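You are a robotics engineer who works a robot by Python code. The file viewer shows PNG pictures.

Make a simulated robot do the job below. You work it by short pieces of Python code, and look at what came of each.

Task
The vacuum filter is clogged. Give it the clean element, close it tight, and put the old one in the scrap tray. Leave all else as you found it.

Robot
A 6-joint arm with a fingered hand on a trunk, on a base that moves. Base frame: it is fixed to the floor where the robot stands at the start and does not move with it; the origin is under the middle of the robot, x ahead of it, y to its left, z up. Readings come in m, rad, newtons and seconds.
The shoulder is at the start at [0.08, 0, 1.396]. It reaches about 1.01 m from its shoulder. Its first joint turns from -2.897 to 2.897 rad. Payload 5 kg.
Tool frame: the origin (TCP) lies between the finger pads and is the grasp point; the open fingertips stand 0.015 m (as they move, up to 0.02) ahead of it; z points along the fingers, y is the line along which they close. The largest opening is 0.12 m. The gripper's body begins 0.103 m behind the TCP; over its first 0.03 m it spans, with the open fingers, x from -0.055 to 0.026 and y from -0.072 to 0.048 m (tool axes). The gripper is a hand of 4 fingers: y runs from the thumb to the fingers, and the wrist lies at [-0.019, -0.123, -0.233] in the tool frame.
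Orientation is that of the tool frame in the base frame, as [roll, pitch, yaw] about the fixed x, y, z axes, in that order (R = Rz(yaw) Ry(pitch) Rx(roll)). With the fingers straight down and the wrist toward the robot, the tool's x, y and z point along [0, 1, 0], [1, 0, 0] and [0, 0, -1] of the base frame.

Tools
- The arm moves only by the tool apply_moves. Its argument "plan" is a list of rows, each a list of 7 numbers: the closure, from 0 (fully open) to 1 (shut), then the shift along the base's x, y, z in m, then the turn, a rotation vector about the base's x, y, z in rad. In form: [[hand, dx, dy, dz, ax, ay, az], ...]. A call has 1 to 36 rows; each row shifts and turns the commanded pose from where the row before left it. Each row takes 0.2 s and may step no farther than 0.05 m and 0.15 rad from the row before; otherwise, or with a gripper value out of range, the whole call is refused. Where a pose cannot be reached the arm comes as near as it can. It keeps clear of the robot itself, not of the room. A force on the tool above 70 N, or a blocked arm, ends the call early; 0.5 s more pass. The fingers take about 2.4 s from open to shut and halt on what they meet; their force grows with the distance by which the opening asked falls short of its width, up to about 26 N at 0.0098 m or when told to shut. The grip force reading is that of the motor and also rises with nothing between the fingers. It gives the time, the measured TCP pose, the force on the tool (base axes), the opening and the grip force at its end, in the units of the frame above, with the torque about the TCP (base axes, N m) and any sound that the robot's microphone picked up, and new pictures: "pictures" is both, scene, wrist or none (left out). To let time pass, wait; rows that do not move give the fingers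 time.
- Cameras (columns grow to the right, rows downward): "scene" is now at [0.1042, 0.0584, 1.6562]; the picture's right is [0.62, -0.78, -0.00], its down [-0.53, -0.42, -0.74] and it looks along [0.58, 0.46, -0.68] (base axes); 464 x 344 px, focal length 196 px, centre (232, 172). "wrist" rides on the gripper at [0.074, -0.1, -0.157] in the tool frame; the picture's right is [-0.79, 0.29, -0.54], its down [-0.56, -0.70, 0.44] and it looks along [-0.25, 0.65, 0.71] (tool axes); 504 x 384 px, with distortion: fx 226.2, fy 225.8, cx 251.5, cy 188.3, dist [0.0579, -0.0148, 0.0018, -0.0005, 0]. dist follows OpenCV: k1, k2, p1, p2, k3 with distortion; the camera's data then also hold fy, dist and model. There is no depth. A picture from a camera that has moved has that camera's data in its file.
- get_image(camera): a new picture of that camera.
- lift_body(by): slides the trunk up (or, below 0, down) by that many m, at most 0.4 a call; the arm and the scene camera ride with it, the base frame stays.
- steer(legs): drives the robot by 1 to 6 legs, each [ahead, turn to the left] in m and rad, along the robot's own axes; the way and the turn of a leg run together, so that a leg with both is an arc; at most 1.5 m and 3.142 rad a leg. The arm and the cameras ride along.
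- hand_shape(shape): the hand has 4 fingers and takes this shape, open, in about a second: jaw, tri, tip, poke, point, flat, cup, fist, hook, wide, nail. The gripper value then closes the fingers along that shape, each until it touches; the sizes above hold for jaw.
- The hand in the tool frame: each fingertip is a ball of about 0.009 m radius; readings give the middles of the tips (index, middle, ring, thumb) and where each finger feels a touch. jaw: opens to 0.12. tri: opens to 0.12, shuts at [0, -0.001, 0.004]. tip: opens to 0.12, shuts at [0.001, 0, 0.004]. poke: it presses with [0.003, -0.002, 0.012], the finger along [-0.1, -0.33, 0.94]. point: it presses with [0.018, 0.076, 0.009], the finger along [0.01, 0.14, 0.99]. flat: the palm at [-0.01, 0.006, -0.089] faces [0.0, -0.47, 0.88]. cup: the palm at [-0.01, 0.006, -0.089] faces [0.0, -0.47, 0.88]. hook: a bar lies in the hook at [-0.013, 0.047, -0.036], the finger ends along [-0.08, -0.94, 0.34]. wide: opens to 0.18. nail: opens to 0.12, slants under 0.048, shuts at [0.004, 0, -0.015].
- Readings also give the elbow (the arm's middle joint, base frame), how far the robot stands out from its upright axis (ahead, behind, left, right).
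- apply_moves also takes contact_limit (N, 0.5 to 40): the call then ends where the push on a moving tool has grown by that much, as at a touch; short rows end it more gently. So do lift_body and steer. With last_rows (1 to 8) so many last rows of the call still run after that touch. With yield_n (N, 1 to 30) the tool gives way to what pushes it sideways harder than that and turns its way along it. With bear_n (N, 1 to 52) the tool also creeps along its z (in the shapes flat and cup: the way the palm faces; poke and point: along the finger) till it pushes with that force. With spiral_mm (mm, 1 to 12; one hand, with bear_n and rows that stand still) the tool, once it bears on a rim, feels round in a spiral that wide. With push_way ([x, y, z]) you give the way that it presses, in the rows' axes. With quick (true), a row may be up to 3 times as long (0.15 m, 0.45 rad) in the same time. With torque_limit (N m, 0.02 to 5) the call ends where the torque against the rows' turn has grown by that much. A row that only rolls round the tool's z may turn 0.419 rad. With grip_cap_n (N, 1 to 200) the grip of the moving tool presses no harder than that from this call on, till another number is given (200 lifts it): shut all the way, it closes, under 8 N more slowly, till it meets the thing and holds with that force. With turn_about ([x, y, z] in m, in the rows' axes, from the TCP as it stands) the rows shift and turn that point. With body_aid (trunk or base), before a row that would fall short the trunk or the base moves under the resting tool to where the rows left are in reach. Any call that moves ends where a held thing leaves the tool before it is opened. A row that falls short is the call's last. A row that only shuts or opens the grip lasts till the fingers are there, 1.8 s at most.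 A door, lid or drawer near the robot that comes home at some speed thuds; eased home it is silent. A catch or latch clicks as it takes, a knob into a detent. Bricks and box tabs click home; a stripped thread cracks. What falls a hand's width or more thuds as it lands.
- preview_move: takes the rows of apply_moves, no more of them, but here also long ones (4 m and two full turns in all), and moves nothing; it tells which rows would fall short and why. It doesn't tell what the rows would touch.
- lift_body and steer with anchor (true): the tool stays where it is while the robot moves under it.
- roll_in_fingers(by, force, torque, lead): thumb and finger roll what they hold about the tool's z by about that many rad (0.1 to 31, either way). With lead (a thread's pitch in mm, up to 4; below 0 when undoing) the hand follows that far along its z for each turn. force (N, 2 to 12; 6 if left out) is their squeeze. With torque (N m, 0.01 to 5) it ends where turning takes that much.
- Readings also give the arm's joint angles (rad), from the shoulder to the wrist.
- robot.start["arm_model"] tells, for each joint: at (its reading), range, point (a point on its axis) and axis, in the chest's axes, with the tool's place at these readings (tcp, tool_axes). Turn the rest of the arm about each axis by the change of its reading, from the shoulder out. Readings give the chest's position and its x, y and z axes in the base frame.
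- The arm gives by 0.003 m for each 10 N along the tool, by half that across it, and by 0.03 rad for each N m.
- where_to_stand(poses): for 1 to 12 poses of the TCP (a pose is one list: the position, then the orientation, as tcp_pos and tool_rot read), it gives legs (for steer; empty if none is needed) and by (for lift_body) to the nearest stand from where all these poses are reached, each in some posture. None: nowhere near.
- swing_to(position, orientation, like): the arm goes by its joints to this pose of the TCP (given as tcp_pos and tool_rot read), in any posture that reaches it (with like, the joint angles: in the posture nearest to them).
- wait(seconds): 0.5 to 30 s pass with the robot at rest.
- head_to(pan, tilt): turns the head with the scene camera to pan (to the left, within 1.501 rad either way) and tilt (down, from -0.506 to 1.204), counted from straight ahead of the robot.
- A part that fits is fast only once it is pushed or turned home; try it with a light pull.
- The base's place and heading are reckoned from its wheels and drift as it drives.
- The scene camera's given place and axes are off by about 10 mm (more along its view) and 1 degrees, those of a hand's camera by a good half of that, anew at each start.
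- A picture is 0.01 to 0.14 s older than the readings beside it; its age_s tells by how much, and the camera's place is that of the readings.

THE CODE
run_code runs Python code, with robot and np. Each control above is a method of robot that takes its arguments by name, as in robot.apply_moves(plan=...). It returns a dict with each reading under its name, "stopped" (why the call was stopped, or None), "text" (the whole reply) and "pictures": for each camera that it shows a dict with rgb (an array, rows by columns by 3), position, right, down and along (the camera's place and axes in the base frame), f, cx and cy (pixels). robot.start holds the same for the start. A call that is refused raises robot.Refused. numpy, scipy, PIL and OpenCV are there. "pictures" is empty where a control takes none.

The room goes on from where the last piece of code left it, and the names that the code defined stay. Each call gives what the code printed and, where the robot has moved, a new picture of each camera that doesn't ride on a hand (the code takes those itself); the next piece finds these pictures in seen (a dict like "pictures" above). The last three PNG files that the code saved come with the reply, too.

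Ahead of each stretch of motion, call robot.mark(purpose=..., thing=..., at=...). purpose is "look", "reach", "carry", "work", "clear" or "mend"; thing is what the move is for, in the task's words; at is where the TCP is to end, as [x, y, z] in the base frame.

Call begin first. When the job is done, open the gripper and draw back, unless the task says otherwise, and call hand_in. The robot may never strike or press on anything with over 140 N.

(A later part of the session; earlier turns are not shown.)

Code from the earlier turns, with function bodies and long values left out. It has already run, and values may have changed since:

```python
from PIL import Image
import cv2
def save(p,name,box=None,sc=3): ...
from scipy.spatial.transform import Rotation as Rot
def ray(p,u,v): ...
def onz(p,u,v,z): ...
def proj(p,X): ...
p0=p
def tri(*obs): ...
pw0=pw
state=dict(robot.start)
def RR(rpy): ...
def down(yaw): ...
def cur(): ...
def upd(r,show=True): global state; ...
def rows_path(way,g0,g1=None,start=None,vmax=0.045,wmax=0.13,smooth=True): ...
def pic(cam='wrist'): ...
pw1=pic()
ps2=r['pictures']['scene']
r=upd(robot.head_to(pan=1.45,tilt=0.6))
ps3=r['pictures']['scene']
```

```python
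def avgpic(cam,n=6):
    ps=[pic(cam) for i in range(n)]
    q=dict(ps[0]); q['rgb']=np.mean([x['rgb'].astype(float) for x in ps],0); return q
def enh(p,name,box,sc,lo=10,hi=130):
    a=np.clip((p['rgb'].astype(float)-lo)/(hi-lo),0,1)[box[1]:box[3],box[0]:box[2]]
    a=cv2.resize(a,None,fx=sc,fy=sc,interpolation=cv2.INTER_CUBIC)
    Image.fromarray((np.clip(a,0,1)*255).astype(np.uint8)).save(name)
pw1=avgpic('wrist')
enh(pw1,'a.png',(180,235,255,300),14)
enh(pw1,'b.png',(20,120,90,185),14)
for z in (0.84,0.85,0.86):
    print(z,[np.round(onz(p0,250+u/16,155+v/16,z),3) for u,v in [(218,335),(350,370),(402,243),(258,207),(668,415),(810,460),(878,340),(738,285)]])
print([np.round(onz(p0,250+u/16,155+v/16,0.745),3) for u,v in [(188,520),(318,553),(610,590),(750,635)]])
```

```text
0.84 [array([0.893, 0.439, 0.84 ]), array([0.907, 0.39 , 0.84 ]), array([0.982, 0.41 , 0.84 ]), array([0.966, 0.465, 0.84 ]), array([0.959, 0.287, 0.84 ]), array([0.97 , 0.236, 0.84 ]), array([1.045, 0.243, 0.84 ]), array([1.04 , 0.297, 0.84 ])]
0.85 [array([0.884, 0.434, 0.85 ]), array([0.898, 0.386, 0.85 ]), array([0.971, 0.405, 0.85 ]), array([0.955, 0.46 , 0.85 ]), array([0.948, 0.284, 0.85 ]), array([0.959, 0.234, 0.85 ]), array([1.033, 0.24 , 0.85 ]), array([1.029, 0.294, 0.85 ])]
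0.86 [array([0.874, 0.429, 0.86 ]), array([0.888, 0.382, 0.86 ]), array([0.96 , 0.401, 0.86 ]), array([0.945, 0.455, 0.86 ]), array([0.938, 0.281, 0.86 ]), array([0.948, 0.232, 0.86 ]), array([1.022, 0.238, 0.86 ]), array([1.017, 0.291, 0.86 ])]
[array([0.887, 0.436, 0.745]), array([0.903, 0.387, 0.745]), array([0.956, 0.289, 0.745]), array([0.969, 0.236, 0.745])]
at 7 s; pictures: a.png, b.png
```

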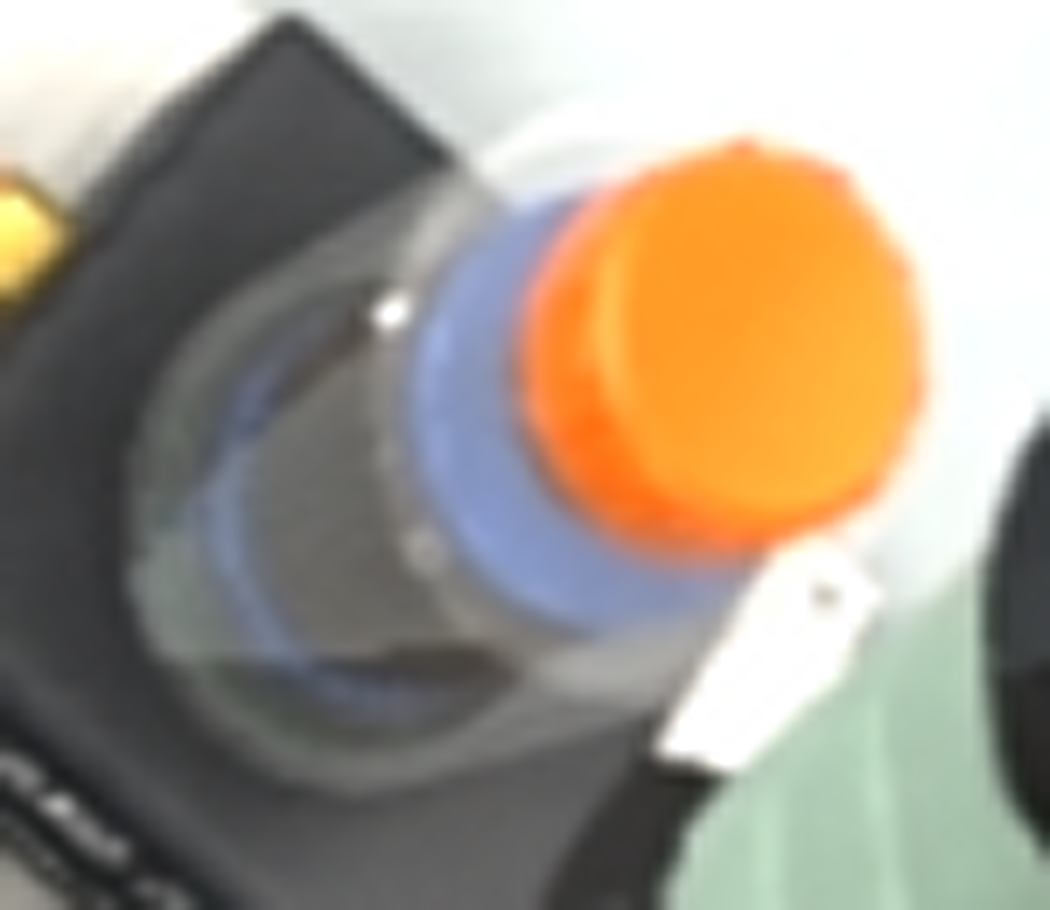

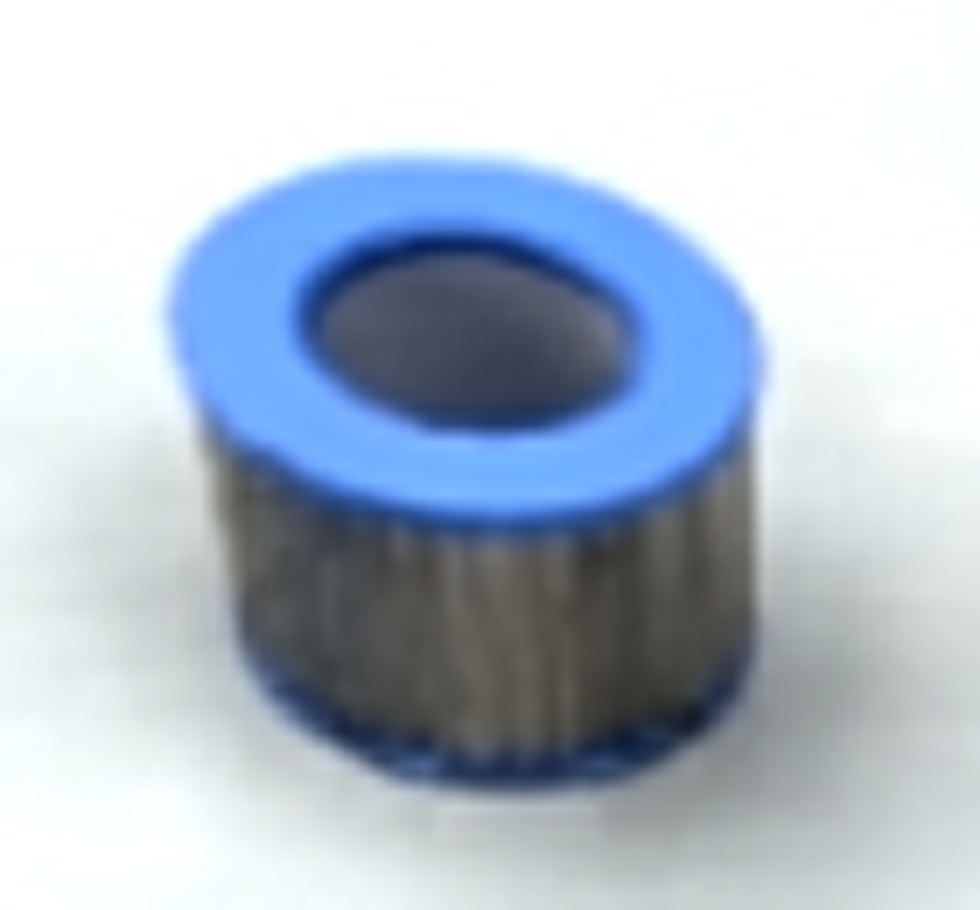

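```python
for z in (0.74,0.75,0.76):
    c=[onz(pw1,130+u/8,210+v/8,z) for u,v in [(122,502),(450,155),(866,538)]]
    print(z,np.round(c,4).tolist(),'centre',(c[0]+c[2])/2, np.linalg.norm(c[0]-c[1]),np.linalg.norm(c[1]-c[2]))
    c=[onz(p0,180+u/6,140+v/6,z) for u,v in [(388,538),(424,437),(590,483),(571,596)]]
    print('   scene',np.mean(c,0),np.linalg.norm(c[0]-c[3]))
for z in (0.84,0.85,0.86,0.87,0.88,0.89): print(z,onz(pw1,234.6,258.2,z),onz(p0,180+511/6,140+415/6,z))
def prev(way,g=0):
    P,R=cur();rows=[]
    for a,b in way:
        a=np.array(a,float);rows.append([g]+list(a-P)+list((b*R.inv()).as_rotvec()));P,R=a,b
    return robot.preview_move(plan=[[float(x) for x in r] for r in rows])['text']
K=[0.645,0.275,0.87]
print(prev([(K,down(y)) for y in np.arange(0.5,-2.6,-0.25)]))
print(prev([(K,down(y)) for y in np.arange(0.5,3.6,0.25)]))
```

```text
0.74 [[0.586, 0.3144, 0.74], [0.6865, 0.3435, 0.74], [0.7274, 0.202, 0.74]] centre [0.65672751 0.25815321 0.74      ] 0.10459559525181406 0.1473666460303441
   scene [0.65829629 0.29186687 0.74      ] 0.16027592212609498
0.75 [[0.5835, 0.314, 0.75], [0.6817, 0.3425, 0.75], [0.7217, 0.2042, 0.75]] centre [0.65261475 0.25907877 0.75      ] 0.10220210336962143 0.1439944115674072
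   scene [0.65224852 0.28931866 0.75      ] 0.15852656694026115
0.76 [[0.581, 0.3136, 0.76], [0.6769, 0.3414, 0.76], [0.716, 0.2064, 0.76]] centre [0.648502   0.26000433 0.76      ] 0.099808611487429 0.14062217710447025
   scene [0.64620076 0.28677045 0.76      ] 0.15677721175442733
0.84 [0.68313553 0.25103394 0.84      ] [0.68740716 0.30330245 0.84      ]
0.85 [0.67701875 0.2524454  0.85      ] [0.68026177 0.30030193 0.85      ]
0.86 [0.67090197 0.25385686 0.86      ] [0.67311637 0.29730141 0.86      ]
0.87 [0.66478519 0.25526831 0.87      ] [0.66597098 0.29430089 0.87      ]
0.88 [0.65866841 0.25667977 0.88      ] [0.65882558 0.29130037 0.88      ]
0.89 [0.65255163 0.25809122 0.89      ] [0.65168019 0.28829985 0.89      ]
would fall short: row 11, 12, 13 (row 11: the arm is stretched; short by 0.002 m and 0.244 rad; no clear posture reaches the last pose from here; it does with the tool turned by [0.314, -0.419, 0.0] rad about the base axes; with body_aid the robot looks for a place from which the rows are in reach)
fingertips at the last pose, as now bent (base frame): [[0.596, 0.227, 0.868], [0.582, 0.244, 0.867], [0.569, 0.262, 0.871], [0.701, 0.316, 0.87]]
would fall short: row 9, 10, 11, 12, 13 (row 9: the arm is stretched; short by 0.001 m and 0.175 rad; no clear posture reaches the last pose from here; it does with the base 0.6 m ahead and 0.0 to the left and the trunk moved by 0.15; it does with the tool turned by [0.192, -0.489, 0.0] rad about the base axes; with body_aid the robot looks for a place from which the rows are in reach)
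fingertips at the last pose, as now bent (base frame): [[0.585, 0.243, 0.868], [0.576, 0.263, 0.867], [0.568, 0.284, 0.871], [0.71, 0.298, 0.87]]
at 7 s; pictures: scene
```

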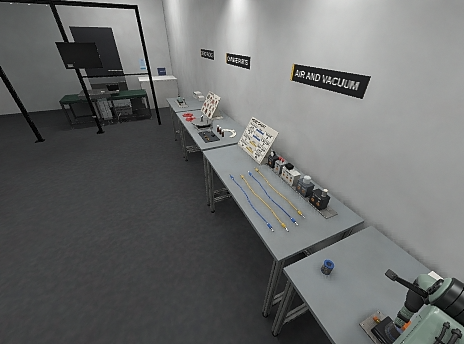

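```python
robot.mark(purpose='look',thing='vacuum filter',at=state['tcp_pos'])
upd(robot.head_to(pan=0.4,tilt=0.85),False)
tgt=[0.652,0.260,0.945]
robot.mark(purpose='reach',thing='vacuum filter bowl',at=tgt)
upd(robot.hand_shape(shape='tri'),False); print(state['fingertips'])
rows=rows_path([(tgt,down(-0.9))],0.35)
r=upd(robot.apply_moves(plan=rows,pictures='scene')); print(r['fingertips'],r['elbow'])
pw2=avgpic('wrist',4); ps4=r['pictures']['scene']
def u8(p): return np.clip(p['rgb'],0,255).astype(np.uint8)
def save(p,name,box=None,sc=3):
    im=Image.fromarray(u8(p) if isinstance(p,dict) else p)
    if box: im=im.crop(box)
    im=im.resize((int(im.width*sc),int(im.height*sc)),Image.BICUBIC); im.save(name)
save(pw2,'a.png',None,2.5)
```

```text
[[0.0104, 0.0686, 0.0042], [-0.0118, 0.0684, 0.0053], [-0.033, -0.008, -0.0618], [0.0001, -0.0697, 0.0026]]
{'stopped': None, 'clock': 12.8, 'tcp_pos': [0.651, 0.2593, 0.9466], 'tool_rot': [-3.141, -0.007, 0.671], 'force': [-0.5, 0.5, 0.3], 'ft_torque': [0.0, -0.03, -0.01], 'finger_gap': 0.0785, 'grasp_force': 0.0, 'joint angles': [-0.621, 0.595, 0.0, 1.381, -0.677, -1.855, 1.285]}
{"joints allow a turn about the tool's z of": [0.349, -3.491]}
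[[0.0114, 0.0473, 0.005], [-0.0106, 0.0479, 0.0045], [-0.0324, -0.0088, -0.0649], [0.0005, -0.0493, 0.004]] [0.293, 0.1522, 1.08]
at 13 s; pictures: scene, a.png
```

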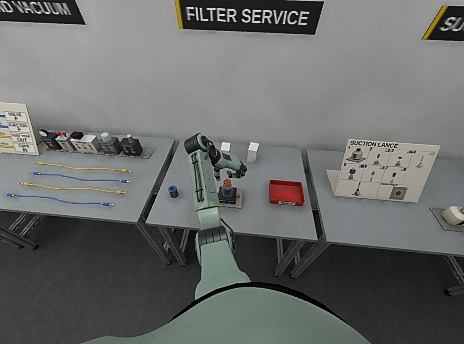

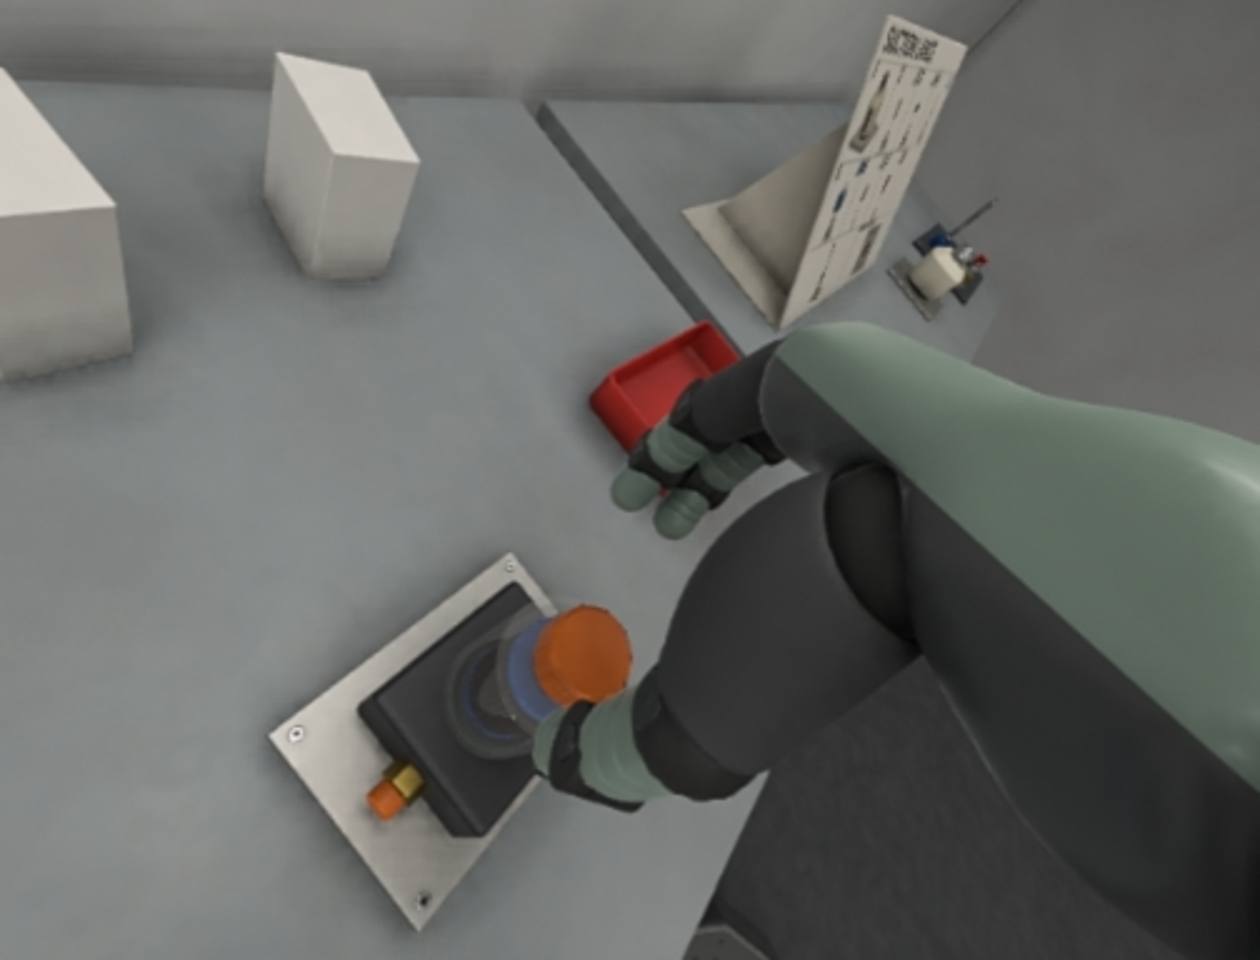

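```python
save(pw2,'a.png',(100,210,270,380),7)
save(pw2,'b.png',(190,228,262,300),14)
save(pw1,'c.png',(195,228,267,300),14)
```

```text
at 13 s; pictures: a.png, b.png, c.png
```

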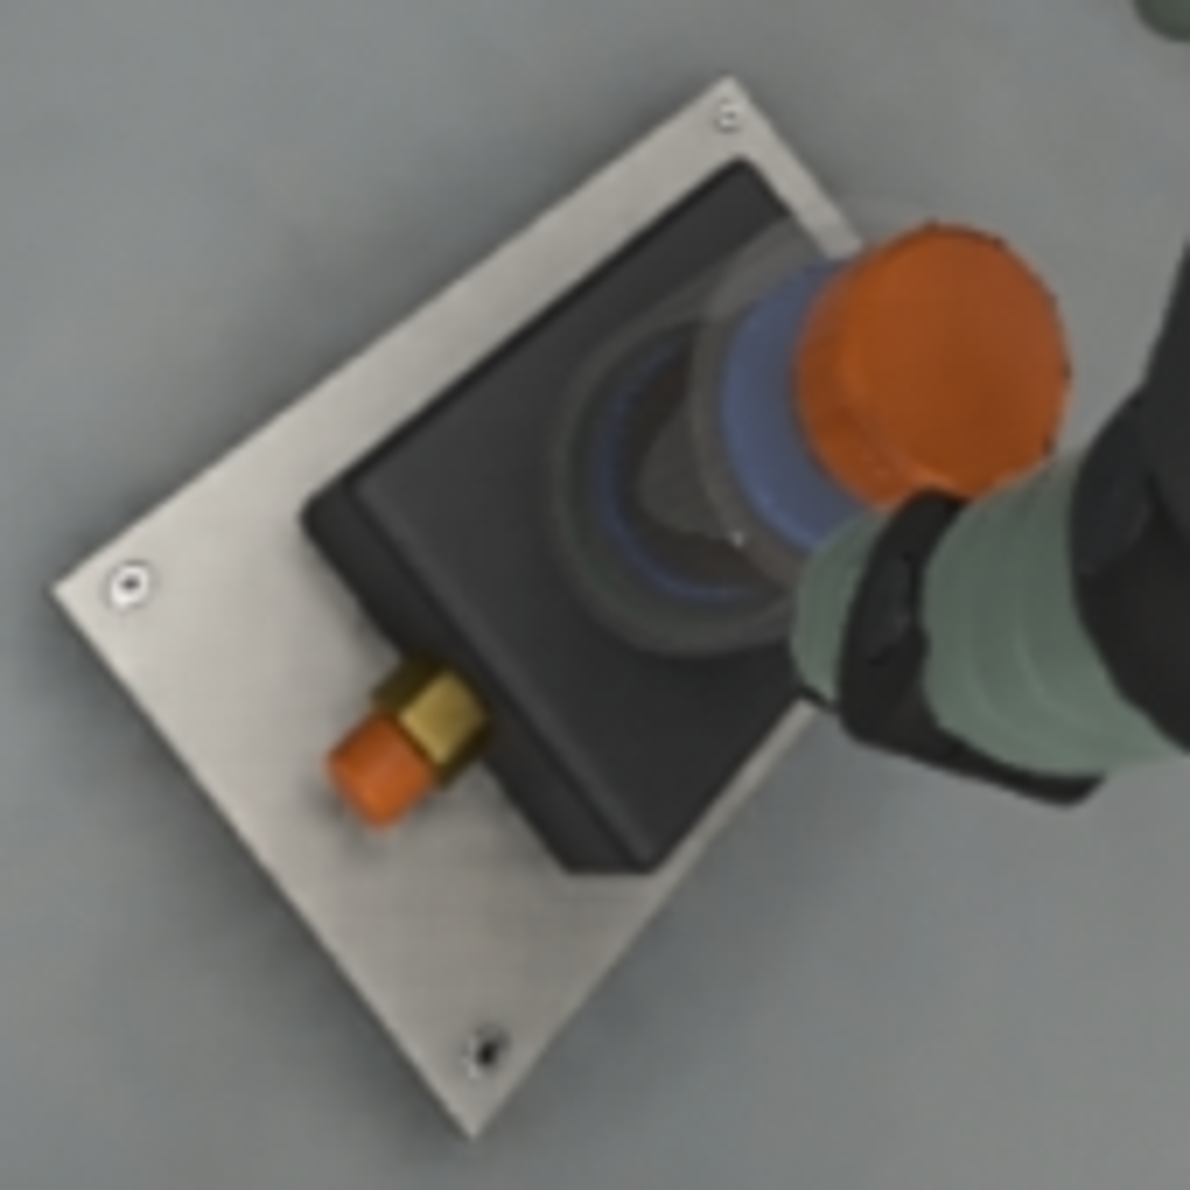

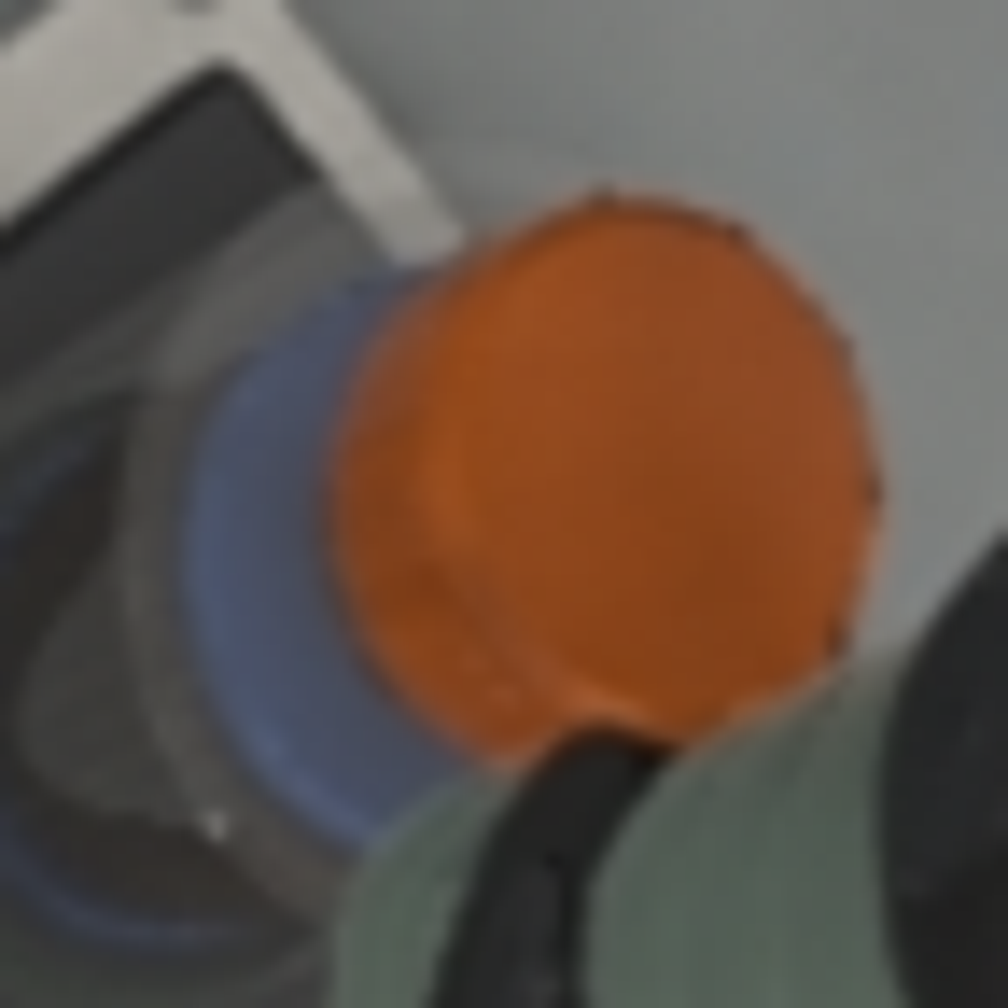

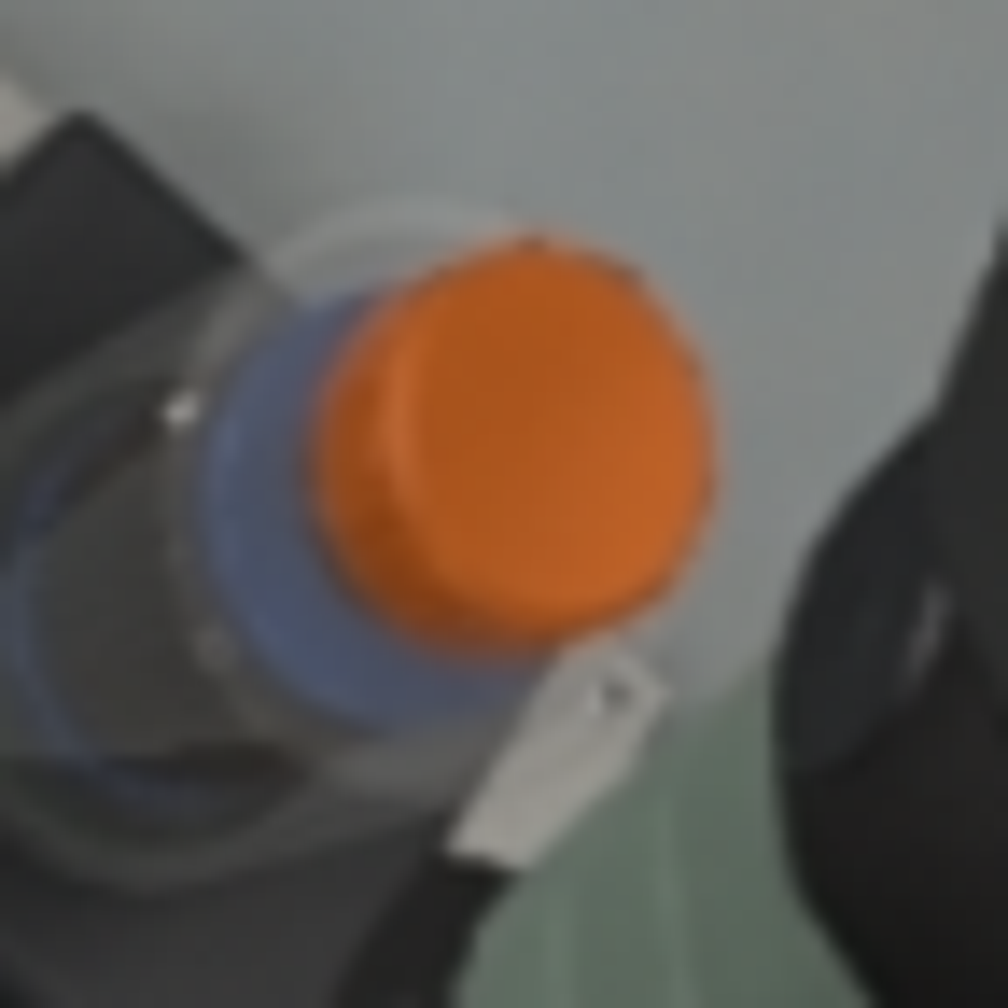

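```python
from scipy.optimize import least_squares
def corr(p,c):
    q=dict(p); M=np.stack([p['right'],p['down'],p['along']],1)
    U,_,Vt=np.linalg.svd(M); M=U@Vt
    q['position']=np.array(p['position'])+M@c[3:6]
    M=M@Rot.from_rotvec(c[:3]).as_matrix()
    q['right'],q['down'],q['along']=M.T
    return q
def px(box,sc,u,v): return (box[0]+u/sc-0.5,box[1]+v/sc-0.5)
OBS={
'FL':[(pw1,px((130,210),8,122,502)),(pw2,px((100,210),7,485,1052))],
'BL':[(pw1,px((130,210),8,450,155)),(pw2,px((100,210),7,130,584))],
'BR':[(pw1,px((195,228),14,610,692)),(pw2,px((100,210),7,729,117))],
'cFL':[(pw1,px((130,210),8,55,513)),(pw2,px((100,210),7,472,1141))],
'cBL':[(pw1,px((130,210),8,446,112)),(pw2,px((100,210),7,50,590))],
'knob':[(pw1,px((195,228),14,550,435)),(pw2,px((190,228),14,650,468))],
'cart':[(pw0,px((50,0),10,458,335)),(pw2,px((0,0),2.5,385,277))],
'cart2':[(pw0,px((50,0),10,205,175)),(pw2,px((0,0),2.5,309,277))],
}
for k,o in OBS.items(): print(k,tri(*[(p,*uv) for p,uv in o]))
P2,R2=cur()
tips=np.array(state['fingertips'])
def BA(OBS,extra=None):
    keys=list(OBS); X0=np.concatenate([tri(*[(p,*uv) for p,uv in OBS[k]])[0] for k in keys])
    def f(x):
        c=x[:6];X={k:x[6+3*i:9+3*i] for i,k in enumerate(keys)};res=[c[:3]/0.008,c[3:]/0.004]
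        for k in keys:
            for p,uv in OBS[k]: res.append((proj(corr(p,c),X[k])[0]-uv)/0.6)
        res.append([(X['FL'][2]-X['BL'][2])/0.0005,(X['FL'][2]-X['BR'][2])/0.0005,(X['cFL'][2]-X['cBL'][2])/0.0005,(X['cart'][2]-X['cart2'][2])/0.0005,(X['cFL'][2]-X['cart'][2]-0.004)/0.002])
        res.append(((X['FL']+X['BR'])/2-X['knob'])[:2]/0.0007)
        if extra: res.append(extra(c,X))
        return np.concatenate(res)
    s=least_squares(f,np.r_[np.zeros(6),X0])
    sd=np.sqrt(np.diag(np.linalg.inv(s.jac.T@s.jac)))
    print('cost',s.cost,'c',s.x[:6].round(4),sd[:6].round(4))
    X={k:s.x[6+3*i:9+3*i] for i,k in enumerate(keys)}
    for i,k in enumerate(keys): print(k,X[k].round(4),sd[6+3*i:9+3*i].round(4))
    return s.x[:6],X
cw,X=BA(OBS)
def draw(p,name,box,sc,curves=(),pts=()):
    from PIL import ImageDraw
    im=Image.fromarray(u8(p)).crop(box); im=im.resize((im.width*sc,im.height*sc),Image.BICUBIC); d=ImageDraw.Draw(im)
    for C in curves:
        uv=(proj(p,C)+0.5-box[:2])*sc
        for a in uv: d.ellipse([a[0]-1.5,a[1]-1.5,a[0]+1.5,a[1]+1.5],fill=(0,255,0))
    for C in pts:
        a=(proj(p,C)[0]+0.5-box[:2])*sc; d.ellipse([a[0]-4,a[1]-4,a[0]+4,a[1]+4],fill=(255,0,255))
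    im.save(name)
def circ(c,r,z=None,n=48):
    t=np.linspace(0,2*np.pi,n,endpoint=False); return np.stack([c[0]+r*np.cos(t),c[1]+r*np.sin(t),np.full(n,c[2] if z is None else z)],1)
def ball(p,c,r):
    d=c-p['position'];d/=np.linalg.norm(d);a=np.cross(d,[0,0,1]);a/=np.linalg.norm(a);b=np.cross(d,a)
    t=np.linspace(0,2*np.pi,24,endpoint=False)[:,None];return c+r*(a*np.cos(t)+b*np.sin(t))
q=corr(pw2,cw);k=X['knob']
draw(q,'a.png',(170,175,300,325),8,[circ(k,0.017),circ(k,0.017,k[2]-0.02)]+[ball(q,P2+R2.apply(t),0.009) for t in tips[[0,1,3]]],[k])
```

```text
FL (array([0.57592209, 0.31327197, 0.78102303]), [0.0008, 0.0008])
BL (array([0.66631855, 0.33981773, 0.78224153]), [0.0007, 0.0007])
BR (array([0.70414764, 0.21119452, 0.78199751]), [0.0009, 0.0009])
cFL (array([0.56615159, 0.3183389 , 0.77930649]), [0.0008, 0.0008])
cBL (array([0.67096269, 0.34931972, 0.78184664]), [0.0003, 0.0003])
knob (array([0.63958126, 0.26115268, 0.9088892 ]), [0.0001, 0.0001])
cart (array([0.93676902, 0.20583985, 0.77876678]), [0.0013, 0.0013])
cart2 (array([0.93337499, 0.25559973, 0.77683822]), [0.0006, 0.0006])
cost 2.968027924262389 c [-0.0052 -0.0005 -0.0021 -0.0003 -0.0009  0.0004] [0.0048 0.0057 0.003  0.003  0.0022 0.0032]
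FL [0.5751 0.3127 0.7792] [0.0008 0.0008 0.0053]
BL [0.6662 0.3394 0.7792] [0.001  0.0008 0.0054]
BR [0.7041 0.2098 0.7792] [0.0011 0.0011 0.0054]
cFL [0.5653 0.318  0.7782] [0.0008 0.0009 0.0049]
cBL [0.6709 0.3491 0.7782] [0.001  0.0009 0.0049]
knob [0.6395 0.261  0.908 ] [0.0008 0.0006 0.0046]
cart [0.9372 0.2054 0.7742] [0.0016 0.0017 0.0046]
cart2 [0.9336 0.2551 0.7741] [0.0016 0.0017 0.0046]
at 13 s; pictures: a.png
```

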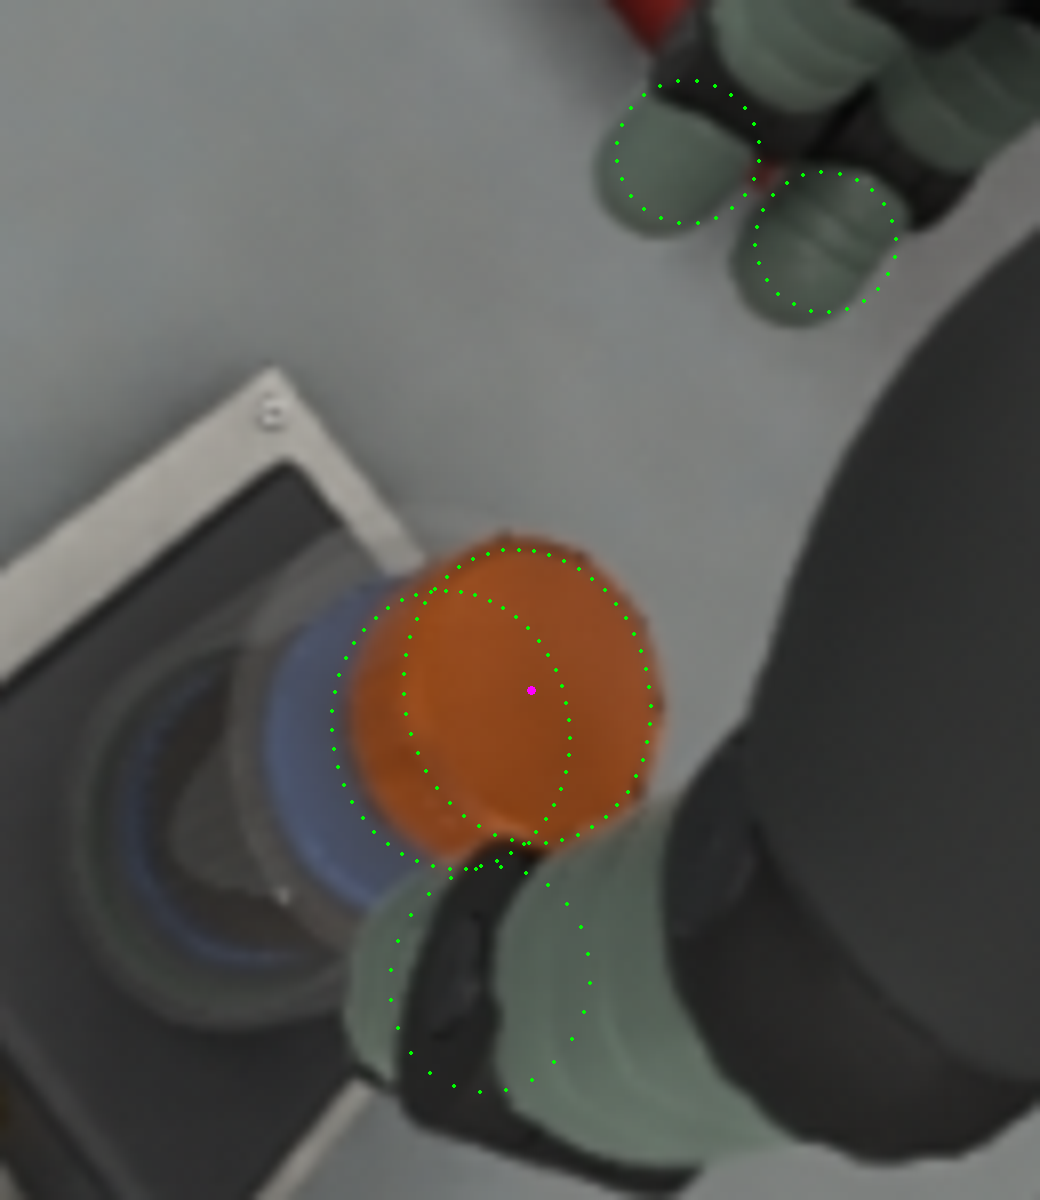

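```python
TW=P2+R2.apply(tips)
def extra(c,X):
    q=corr(pw2,c)
    a=proj(q,TW[0])[0]-px((170,175),8,664,170)
    b=proj(q,TW[1])[0]-px((170,175),8,800,258)
    th=proj(q,ball(q,TW[3],0.009))[:,0].min()-px((170,175),8,345,0)[0]
    return np.r_[a/1.0,b/1.0,th/2]
cw2,X2=BA(OBS,extra)
q=corr(pw2,cw2);k=X2['knob']
draw(q,'a.png',(170,175,300,325),8,[circ(k,0.018),circ(k,0.018,k[2]-0.015),circ(k,0.029,k[2]-0.018),circ(k,0.029,k[2]-0.08)]+[ball(q,t,0.009) for t in TW[[0,1,3]]],[k])
q=corr(pw1,cw2)
draw(q,'b.png',(170,225,270,325),10,[circ(k,0.018),circ(k,0.018,k[2]-0.015),circ(k,0.029,k[2]-0.018),circ(k,0.029,k[2]-0.08)],[k])
```

```text
cost 4.401535614889854 c [-0.0051 -0.0021 -0.0025  0.0032 -0.003  -0.0026] [0.0047 0.0043 0.0029 0.0013 0.0013 0.0017]
FL [0.5751 0.3124 0.7854] [0.0008 0.0007 0.0029]
BL [0.6659 0.339  0.7854] [0.0008 0.0008 0.0029]
BR [0.7037 0.21   0.7854] [0.0009 0.0011 0.0029]
cFL [0.5654 0.3176 0.7839] [0.0008 0.0008 0.0024]
cBL [0.6706 0.3487 0.784 ] [0.0008 0.0008 0.0024]
knob [0.6393 0.261  0.9139] [0.0006 0.0006 0.0017]
cart [0.9368 0.2053 0.7794] [0.0014 0.0017 0.0022]
cart2 [0.9331 0.255  0.7792] [0.0014 0.0017 0.0023]
at 13 s; pictures: a.png, b.png
```

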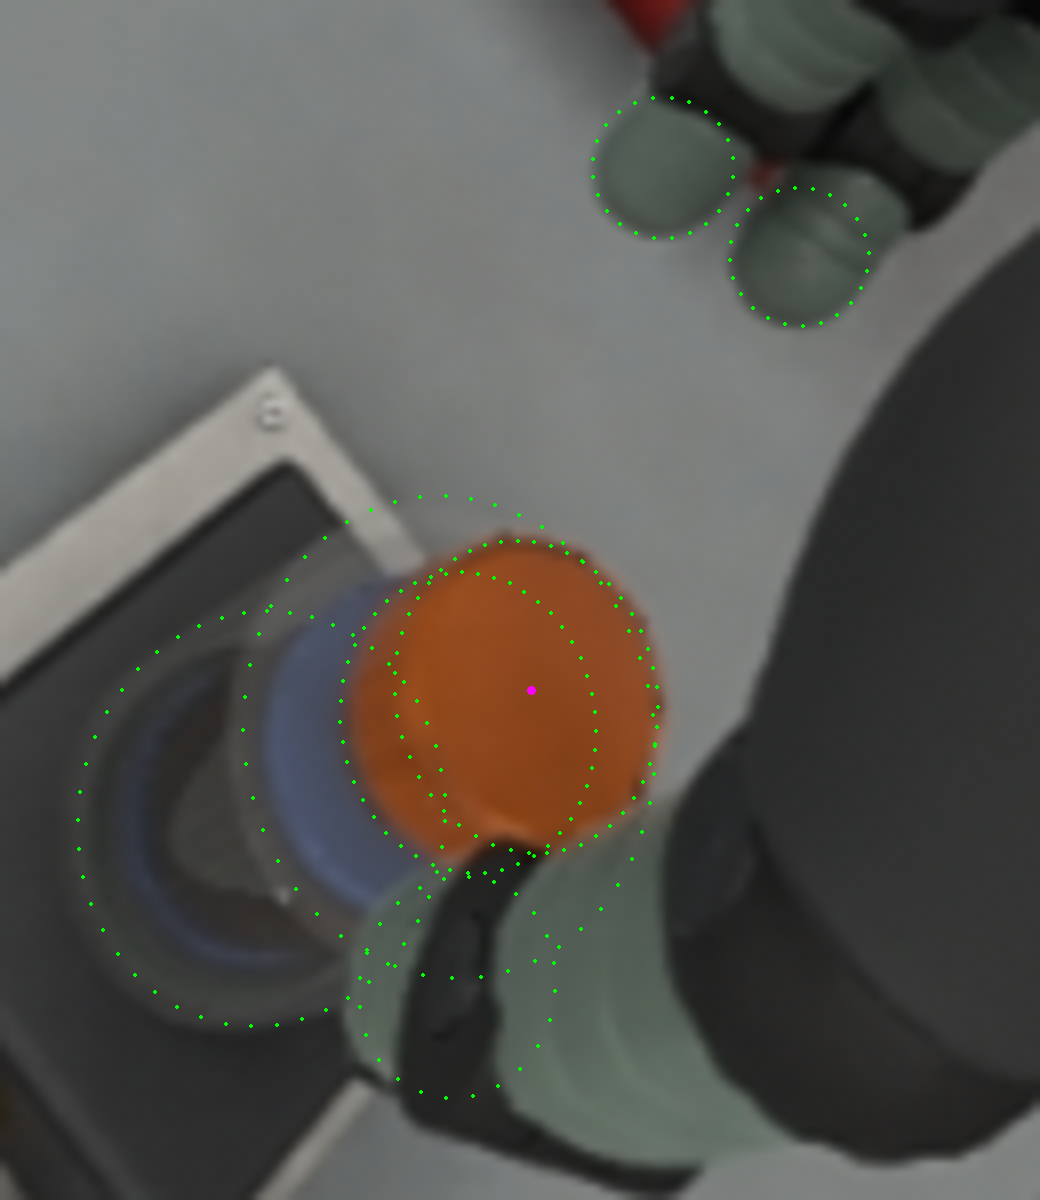

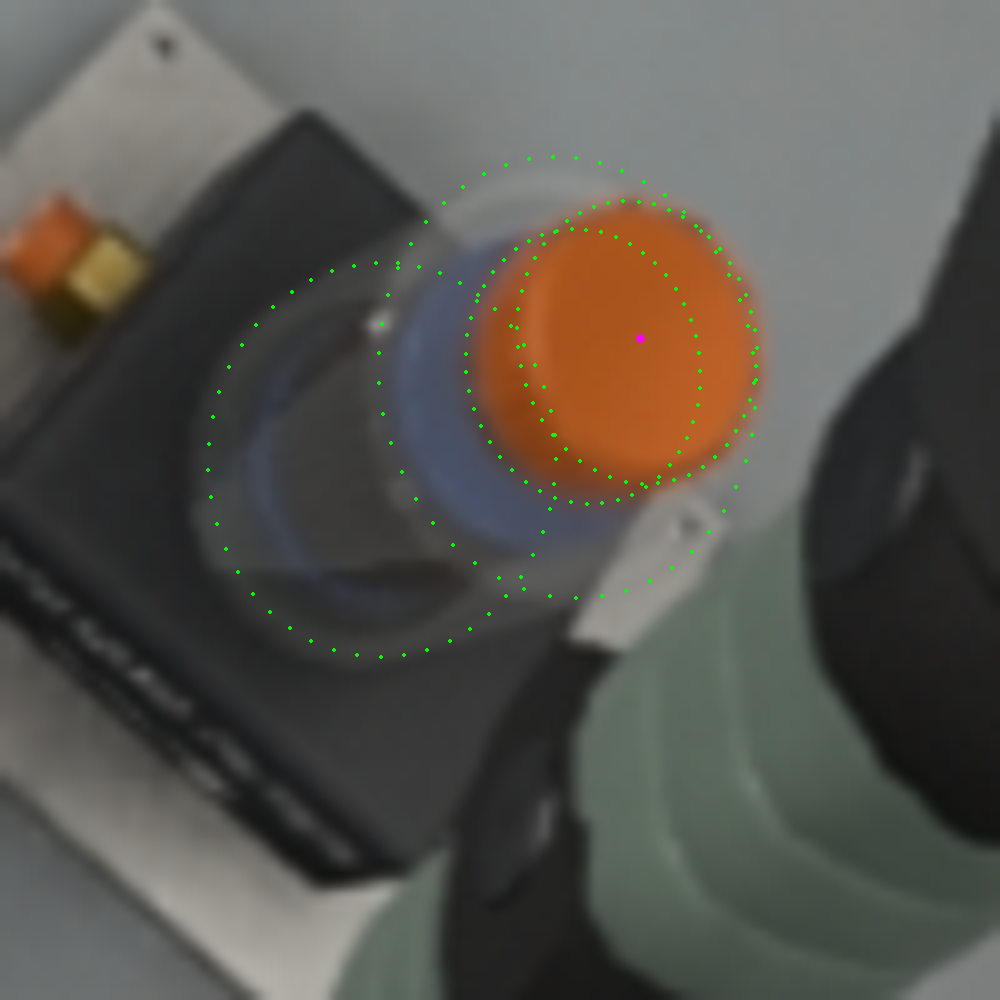

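```python
cw=cw2; AX=np.array([0.6393,0.261])
tgt=[*AX,0.9105]
robot.mark(purpose='reach',thing='vacuum filter bowl knob',at=tgt)
rows=rows_path([(tgt,down(-0.9))],0.5,vmax=0.015)
rows+=[[1,0,0,0,0,0,0]]
r=upd(robot.apply_moves(plan=rows)); print(r['text'])
def centre():
    t=np.array(state['fingertips'])[[0,1,3]]; P,R=cur(); W=P+R.apply(t)
    A=2*(W[1:,:2]-W[0,:2]); b=(W[1:,:2]**2).sum(1)-(W[0,:2]**2).sum()
    c=np.linalg.solve(A,b); return c,np.linalg.norm(W[0,:2]-c)-0.009,W[:,2]
print(centre())
pw3=corr(pic(),cw); save(pw3,'a.png',(130,170,330,370),5)
```

```text
{'stopped': None, 'clock': 15.3, 'tcp_pos': [0.6424, 0.2609, 0.911], 'tool_rot': [-3.142, -0.002, 0.672], 'force': [0.1, -1.1, 2.7], 'ft_torque': [-0.07, -0.01, -0.04], 'finger_gap': 0.033, 'grasp_force': 25.9, 'joint angles': [-0.634, 0.559, 0.0, 1.34, -0.667, -1.806, 1.339]}
{'touch': [[0.0078, 0.025, 0.0156], [-0.005, 0.0259, 0.0142], None, [-0.0016, -0.0215, 0.0053]], "joints allow a turn about the tool's z of": [0.524, -3.316]}
clock: 15.3
tcp_pos: [0.6424, 0.2609, 0.911]
tool_rot: [-3.142, -0.002, 0.672]
force: [0.1, -1.1, 2.7]
ft_torque: [-0.07, -0.01, -0.04]
finger_gap: 0.033
grasp_force: 25.9
shape: tri
fingertips: [[0.0117, 0.0248, 0.0055], [-0.0106, 0.0288, 0.005], [-0.0332, -0.0079, -0.0664], [0.0008, -0.0282, 0.0042]]
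touch: [[0.0078, 0.025, 0.0156], [-0.005, 0.0259, 0.0142], -, [-0.0016, -0.0215, 0.0053]]
joint angles: [-0.634, 0.559, 0.0, 1.34, -0.667, -1.806, 1.339]
elbow: [0.2808, 0.1474, 1.0704]
joints allow a turn about the tool's z of: [0.524, -3.316]
trunk travel left (down, up): [-0.675, 0.165]
robot x, y, heading: [-0.0011, 0.0012, 0.002]
stands out: [0.696, 0.296, 0.416, 0.338]
chest position: [-0.0007, -0.0002, 1.3947]
chest axes: [[1.0, -0.0001, 0.0002], [0.0001, 1.0, 0.0001], [-0.0002, -0.0001, 1.0]]
head pan, tilt: [0.401, 0.848]
(array([0.63941748, 0.25795654]), np.float64(0.02007379796737585), array([0.90553351, 0.90599054, 0.90679012]))
at 15 s; pictures: scene, a.png
```

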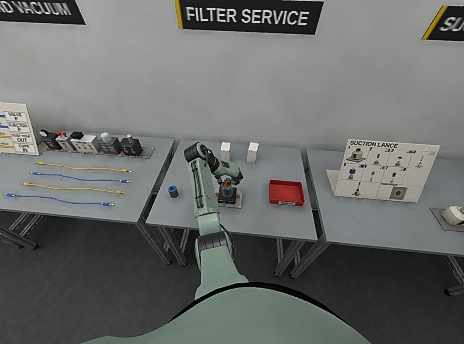

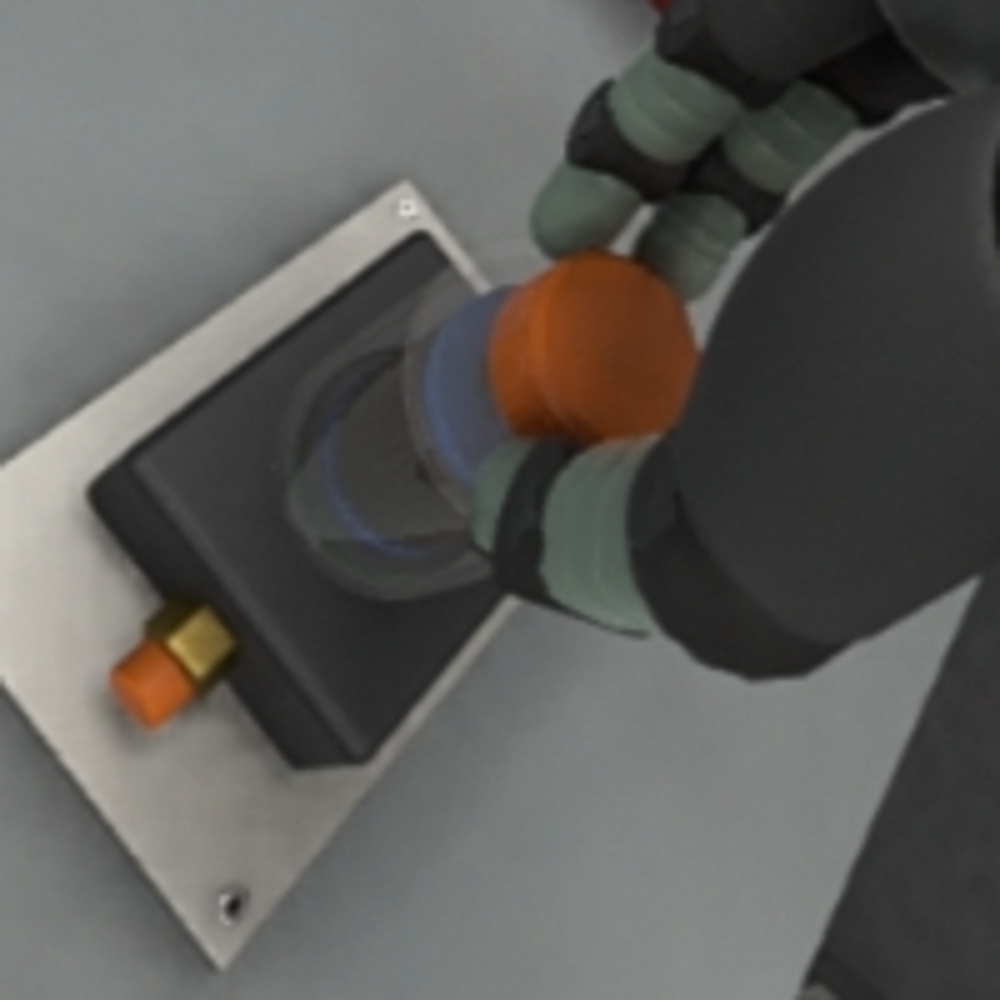

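```python
P,R=cur(); TW3=P+R.apply(np.array(state['fingertips'])); k=X2['knob']
pw3=corr(avgpic('wrist',4),cw)
draw(pw3,'a.png',(195,190,295,290),10,[circ(k,0.018),circ(k,0.018,k[2]-0.014),circ(k,0.029,k[2]-0.018),circ(k,0.029,k[2]-0.084)]+[ball(pw3,t,0.009) for t in TW3[[0,1,3]]],[k,X2['BR']])
enh(pw3,'b.png',(195,190,295,290),10,10,170)
```

```text
at 15 s; pictures: a.png, b.png
```

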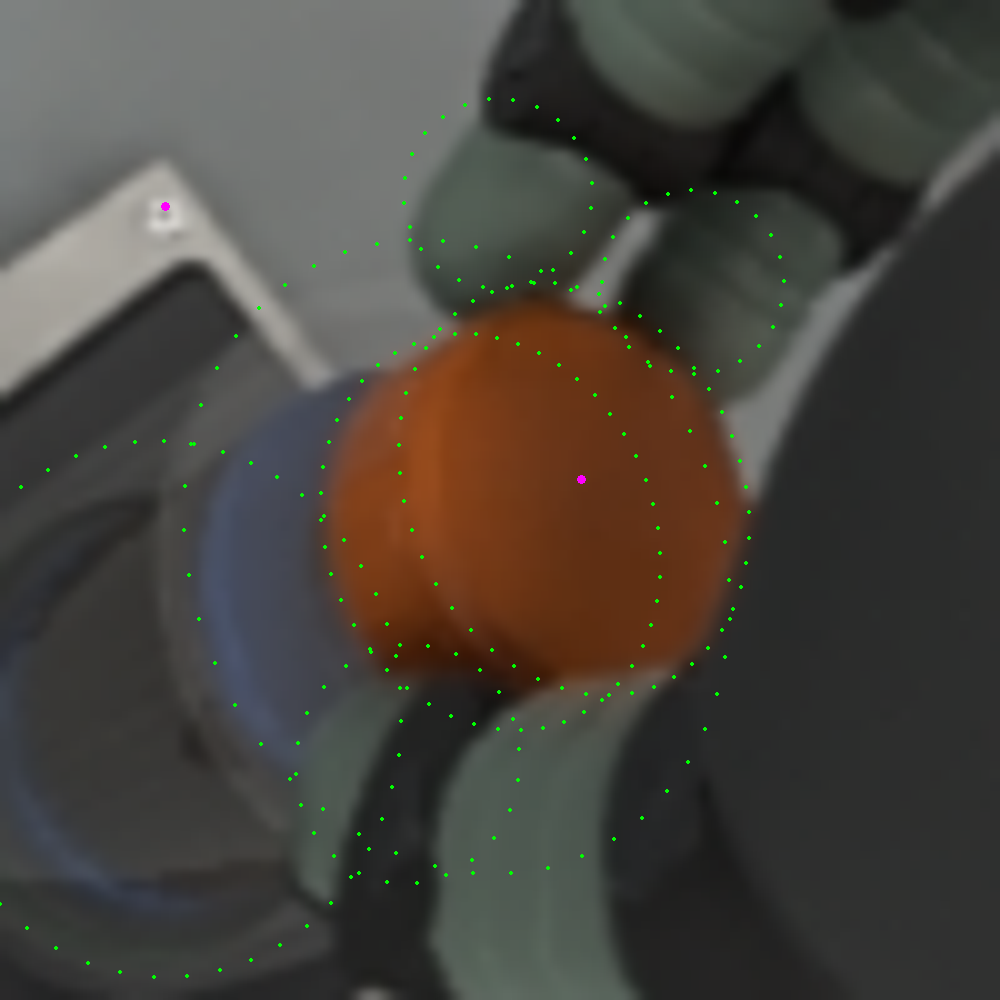

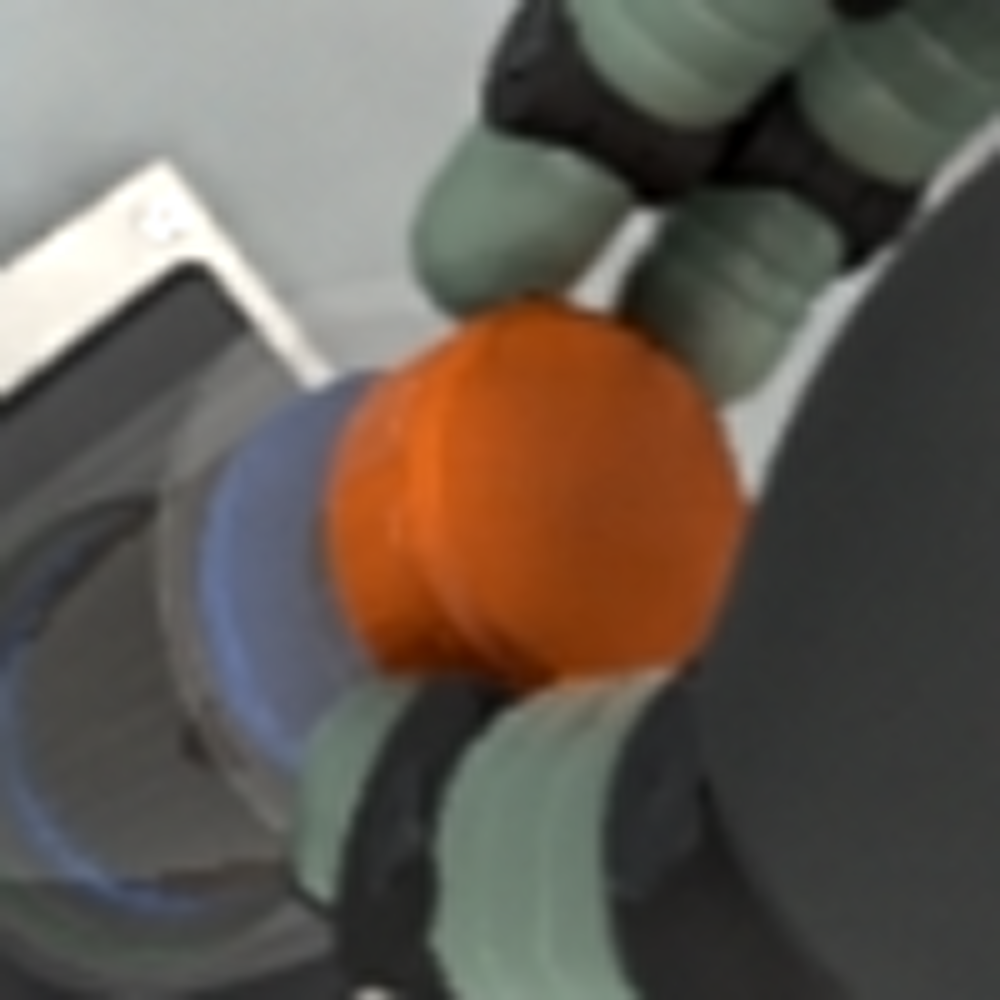

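```python
robot.mark(purpose='work',thing='unscrew the filter bowl',at=[*AX,0.912])
off=[-0.002,-0.001,0]
r=upd(robot.apply_moves(plan=[[1,0,0,0.0003,0,0,0.06]]*3,turn_about=off)); print(r['fingertips'])
pw4=corr(pic(),cw); enh(pw4,'a.png',(195,190,295,290),10,10,170)
```

```text
{'stopped': None, 'clock': 16.4, 'tcp_pos': [0.6399, 0.26, 0.9123], 'tool_rot': [3.14, 0.001, 0.847], 'force': [-1.4, -3.5, -0.1], 'ft_torque': [-0.1, -0.04, -0.31], 'finger_gap': 0.0309, 'grasp_force': 26.0, 'joint angles': [-0.625, 0.503, 0.0, 1.435, -0.639, -1.735, 1.175]}
{'touch': [[0.0074, 0.0264, 0.0151], [-0.0072, 0.0254, 0.0155], None, [0.001, -0.0284, 0.0126]], "joints allow a turn about the tool's z of": [0.698, -3.142]}
[[0.0111, 0.0256, 0.0043], [-0.0135, 0.0283, 0.0052], [-0.0333, -0.0066, -0.076], [0.0033, -0.027, 0.0046]]
at 16 s; pictures: scene, a.png
```

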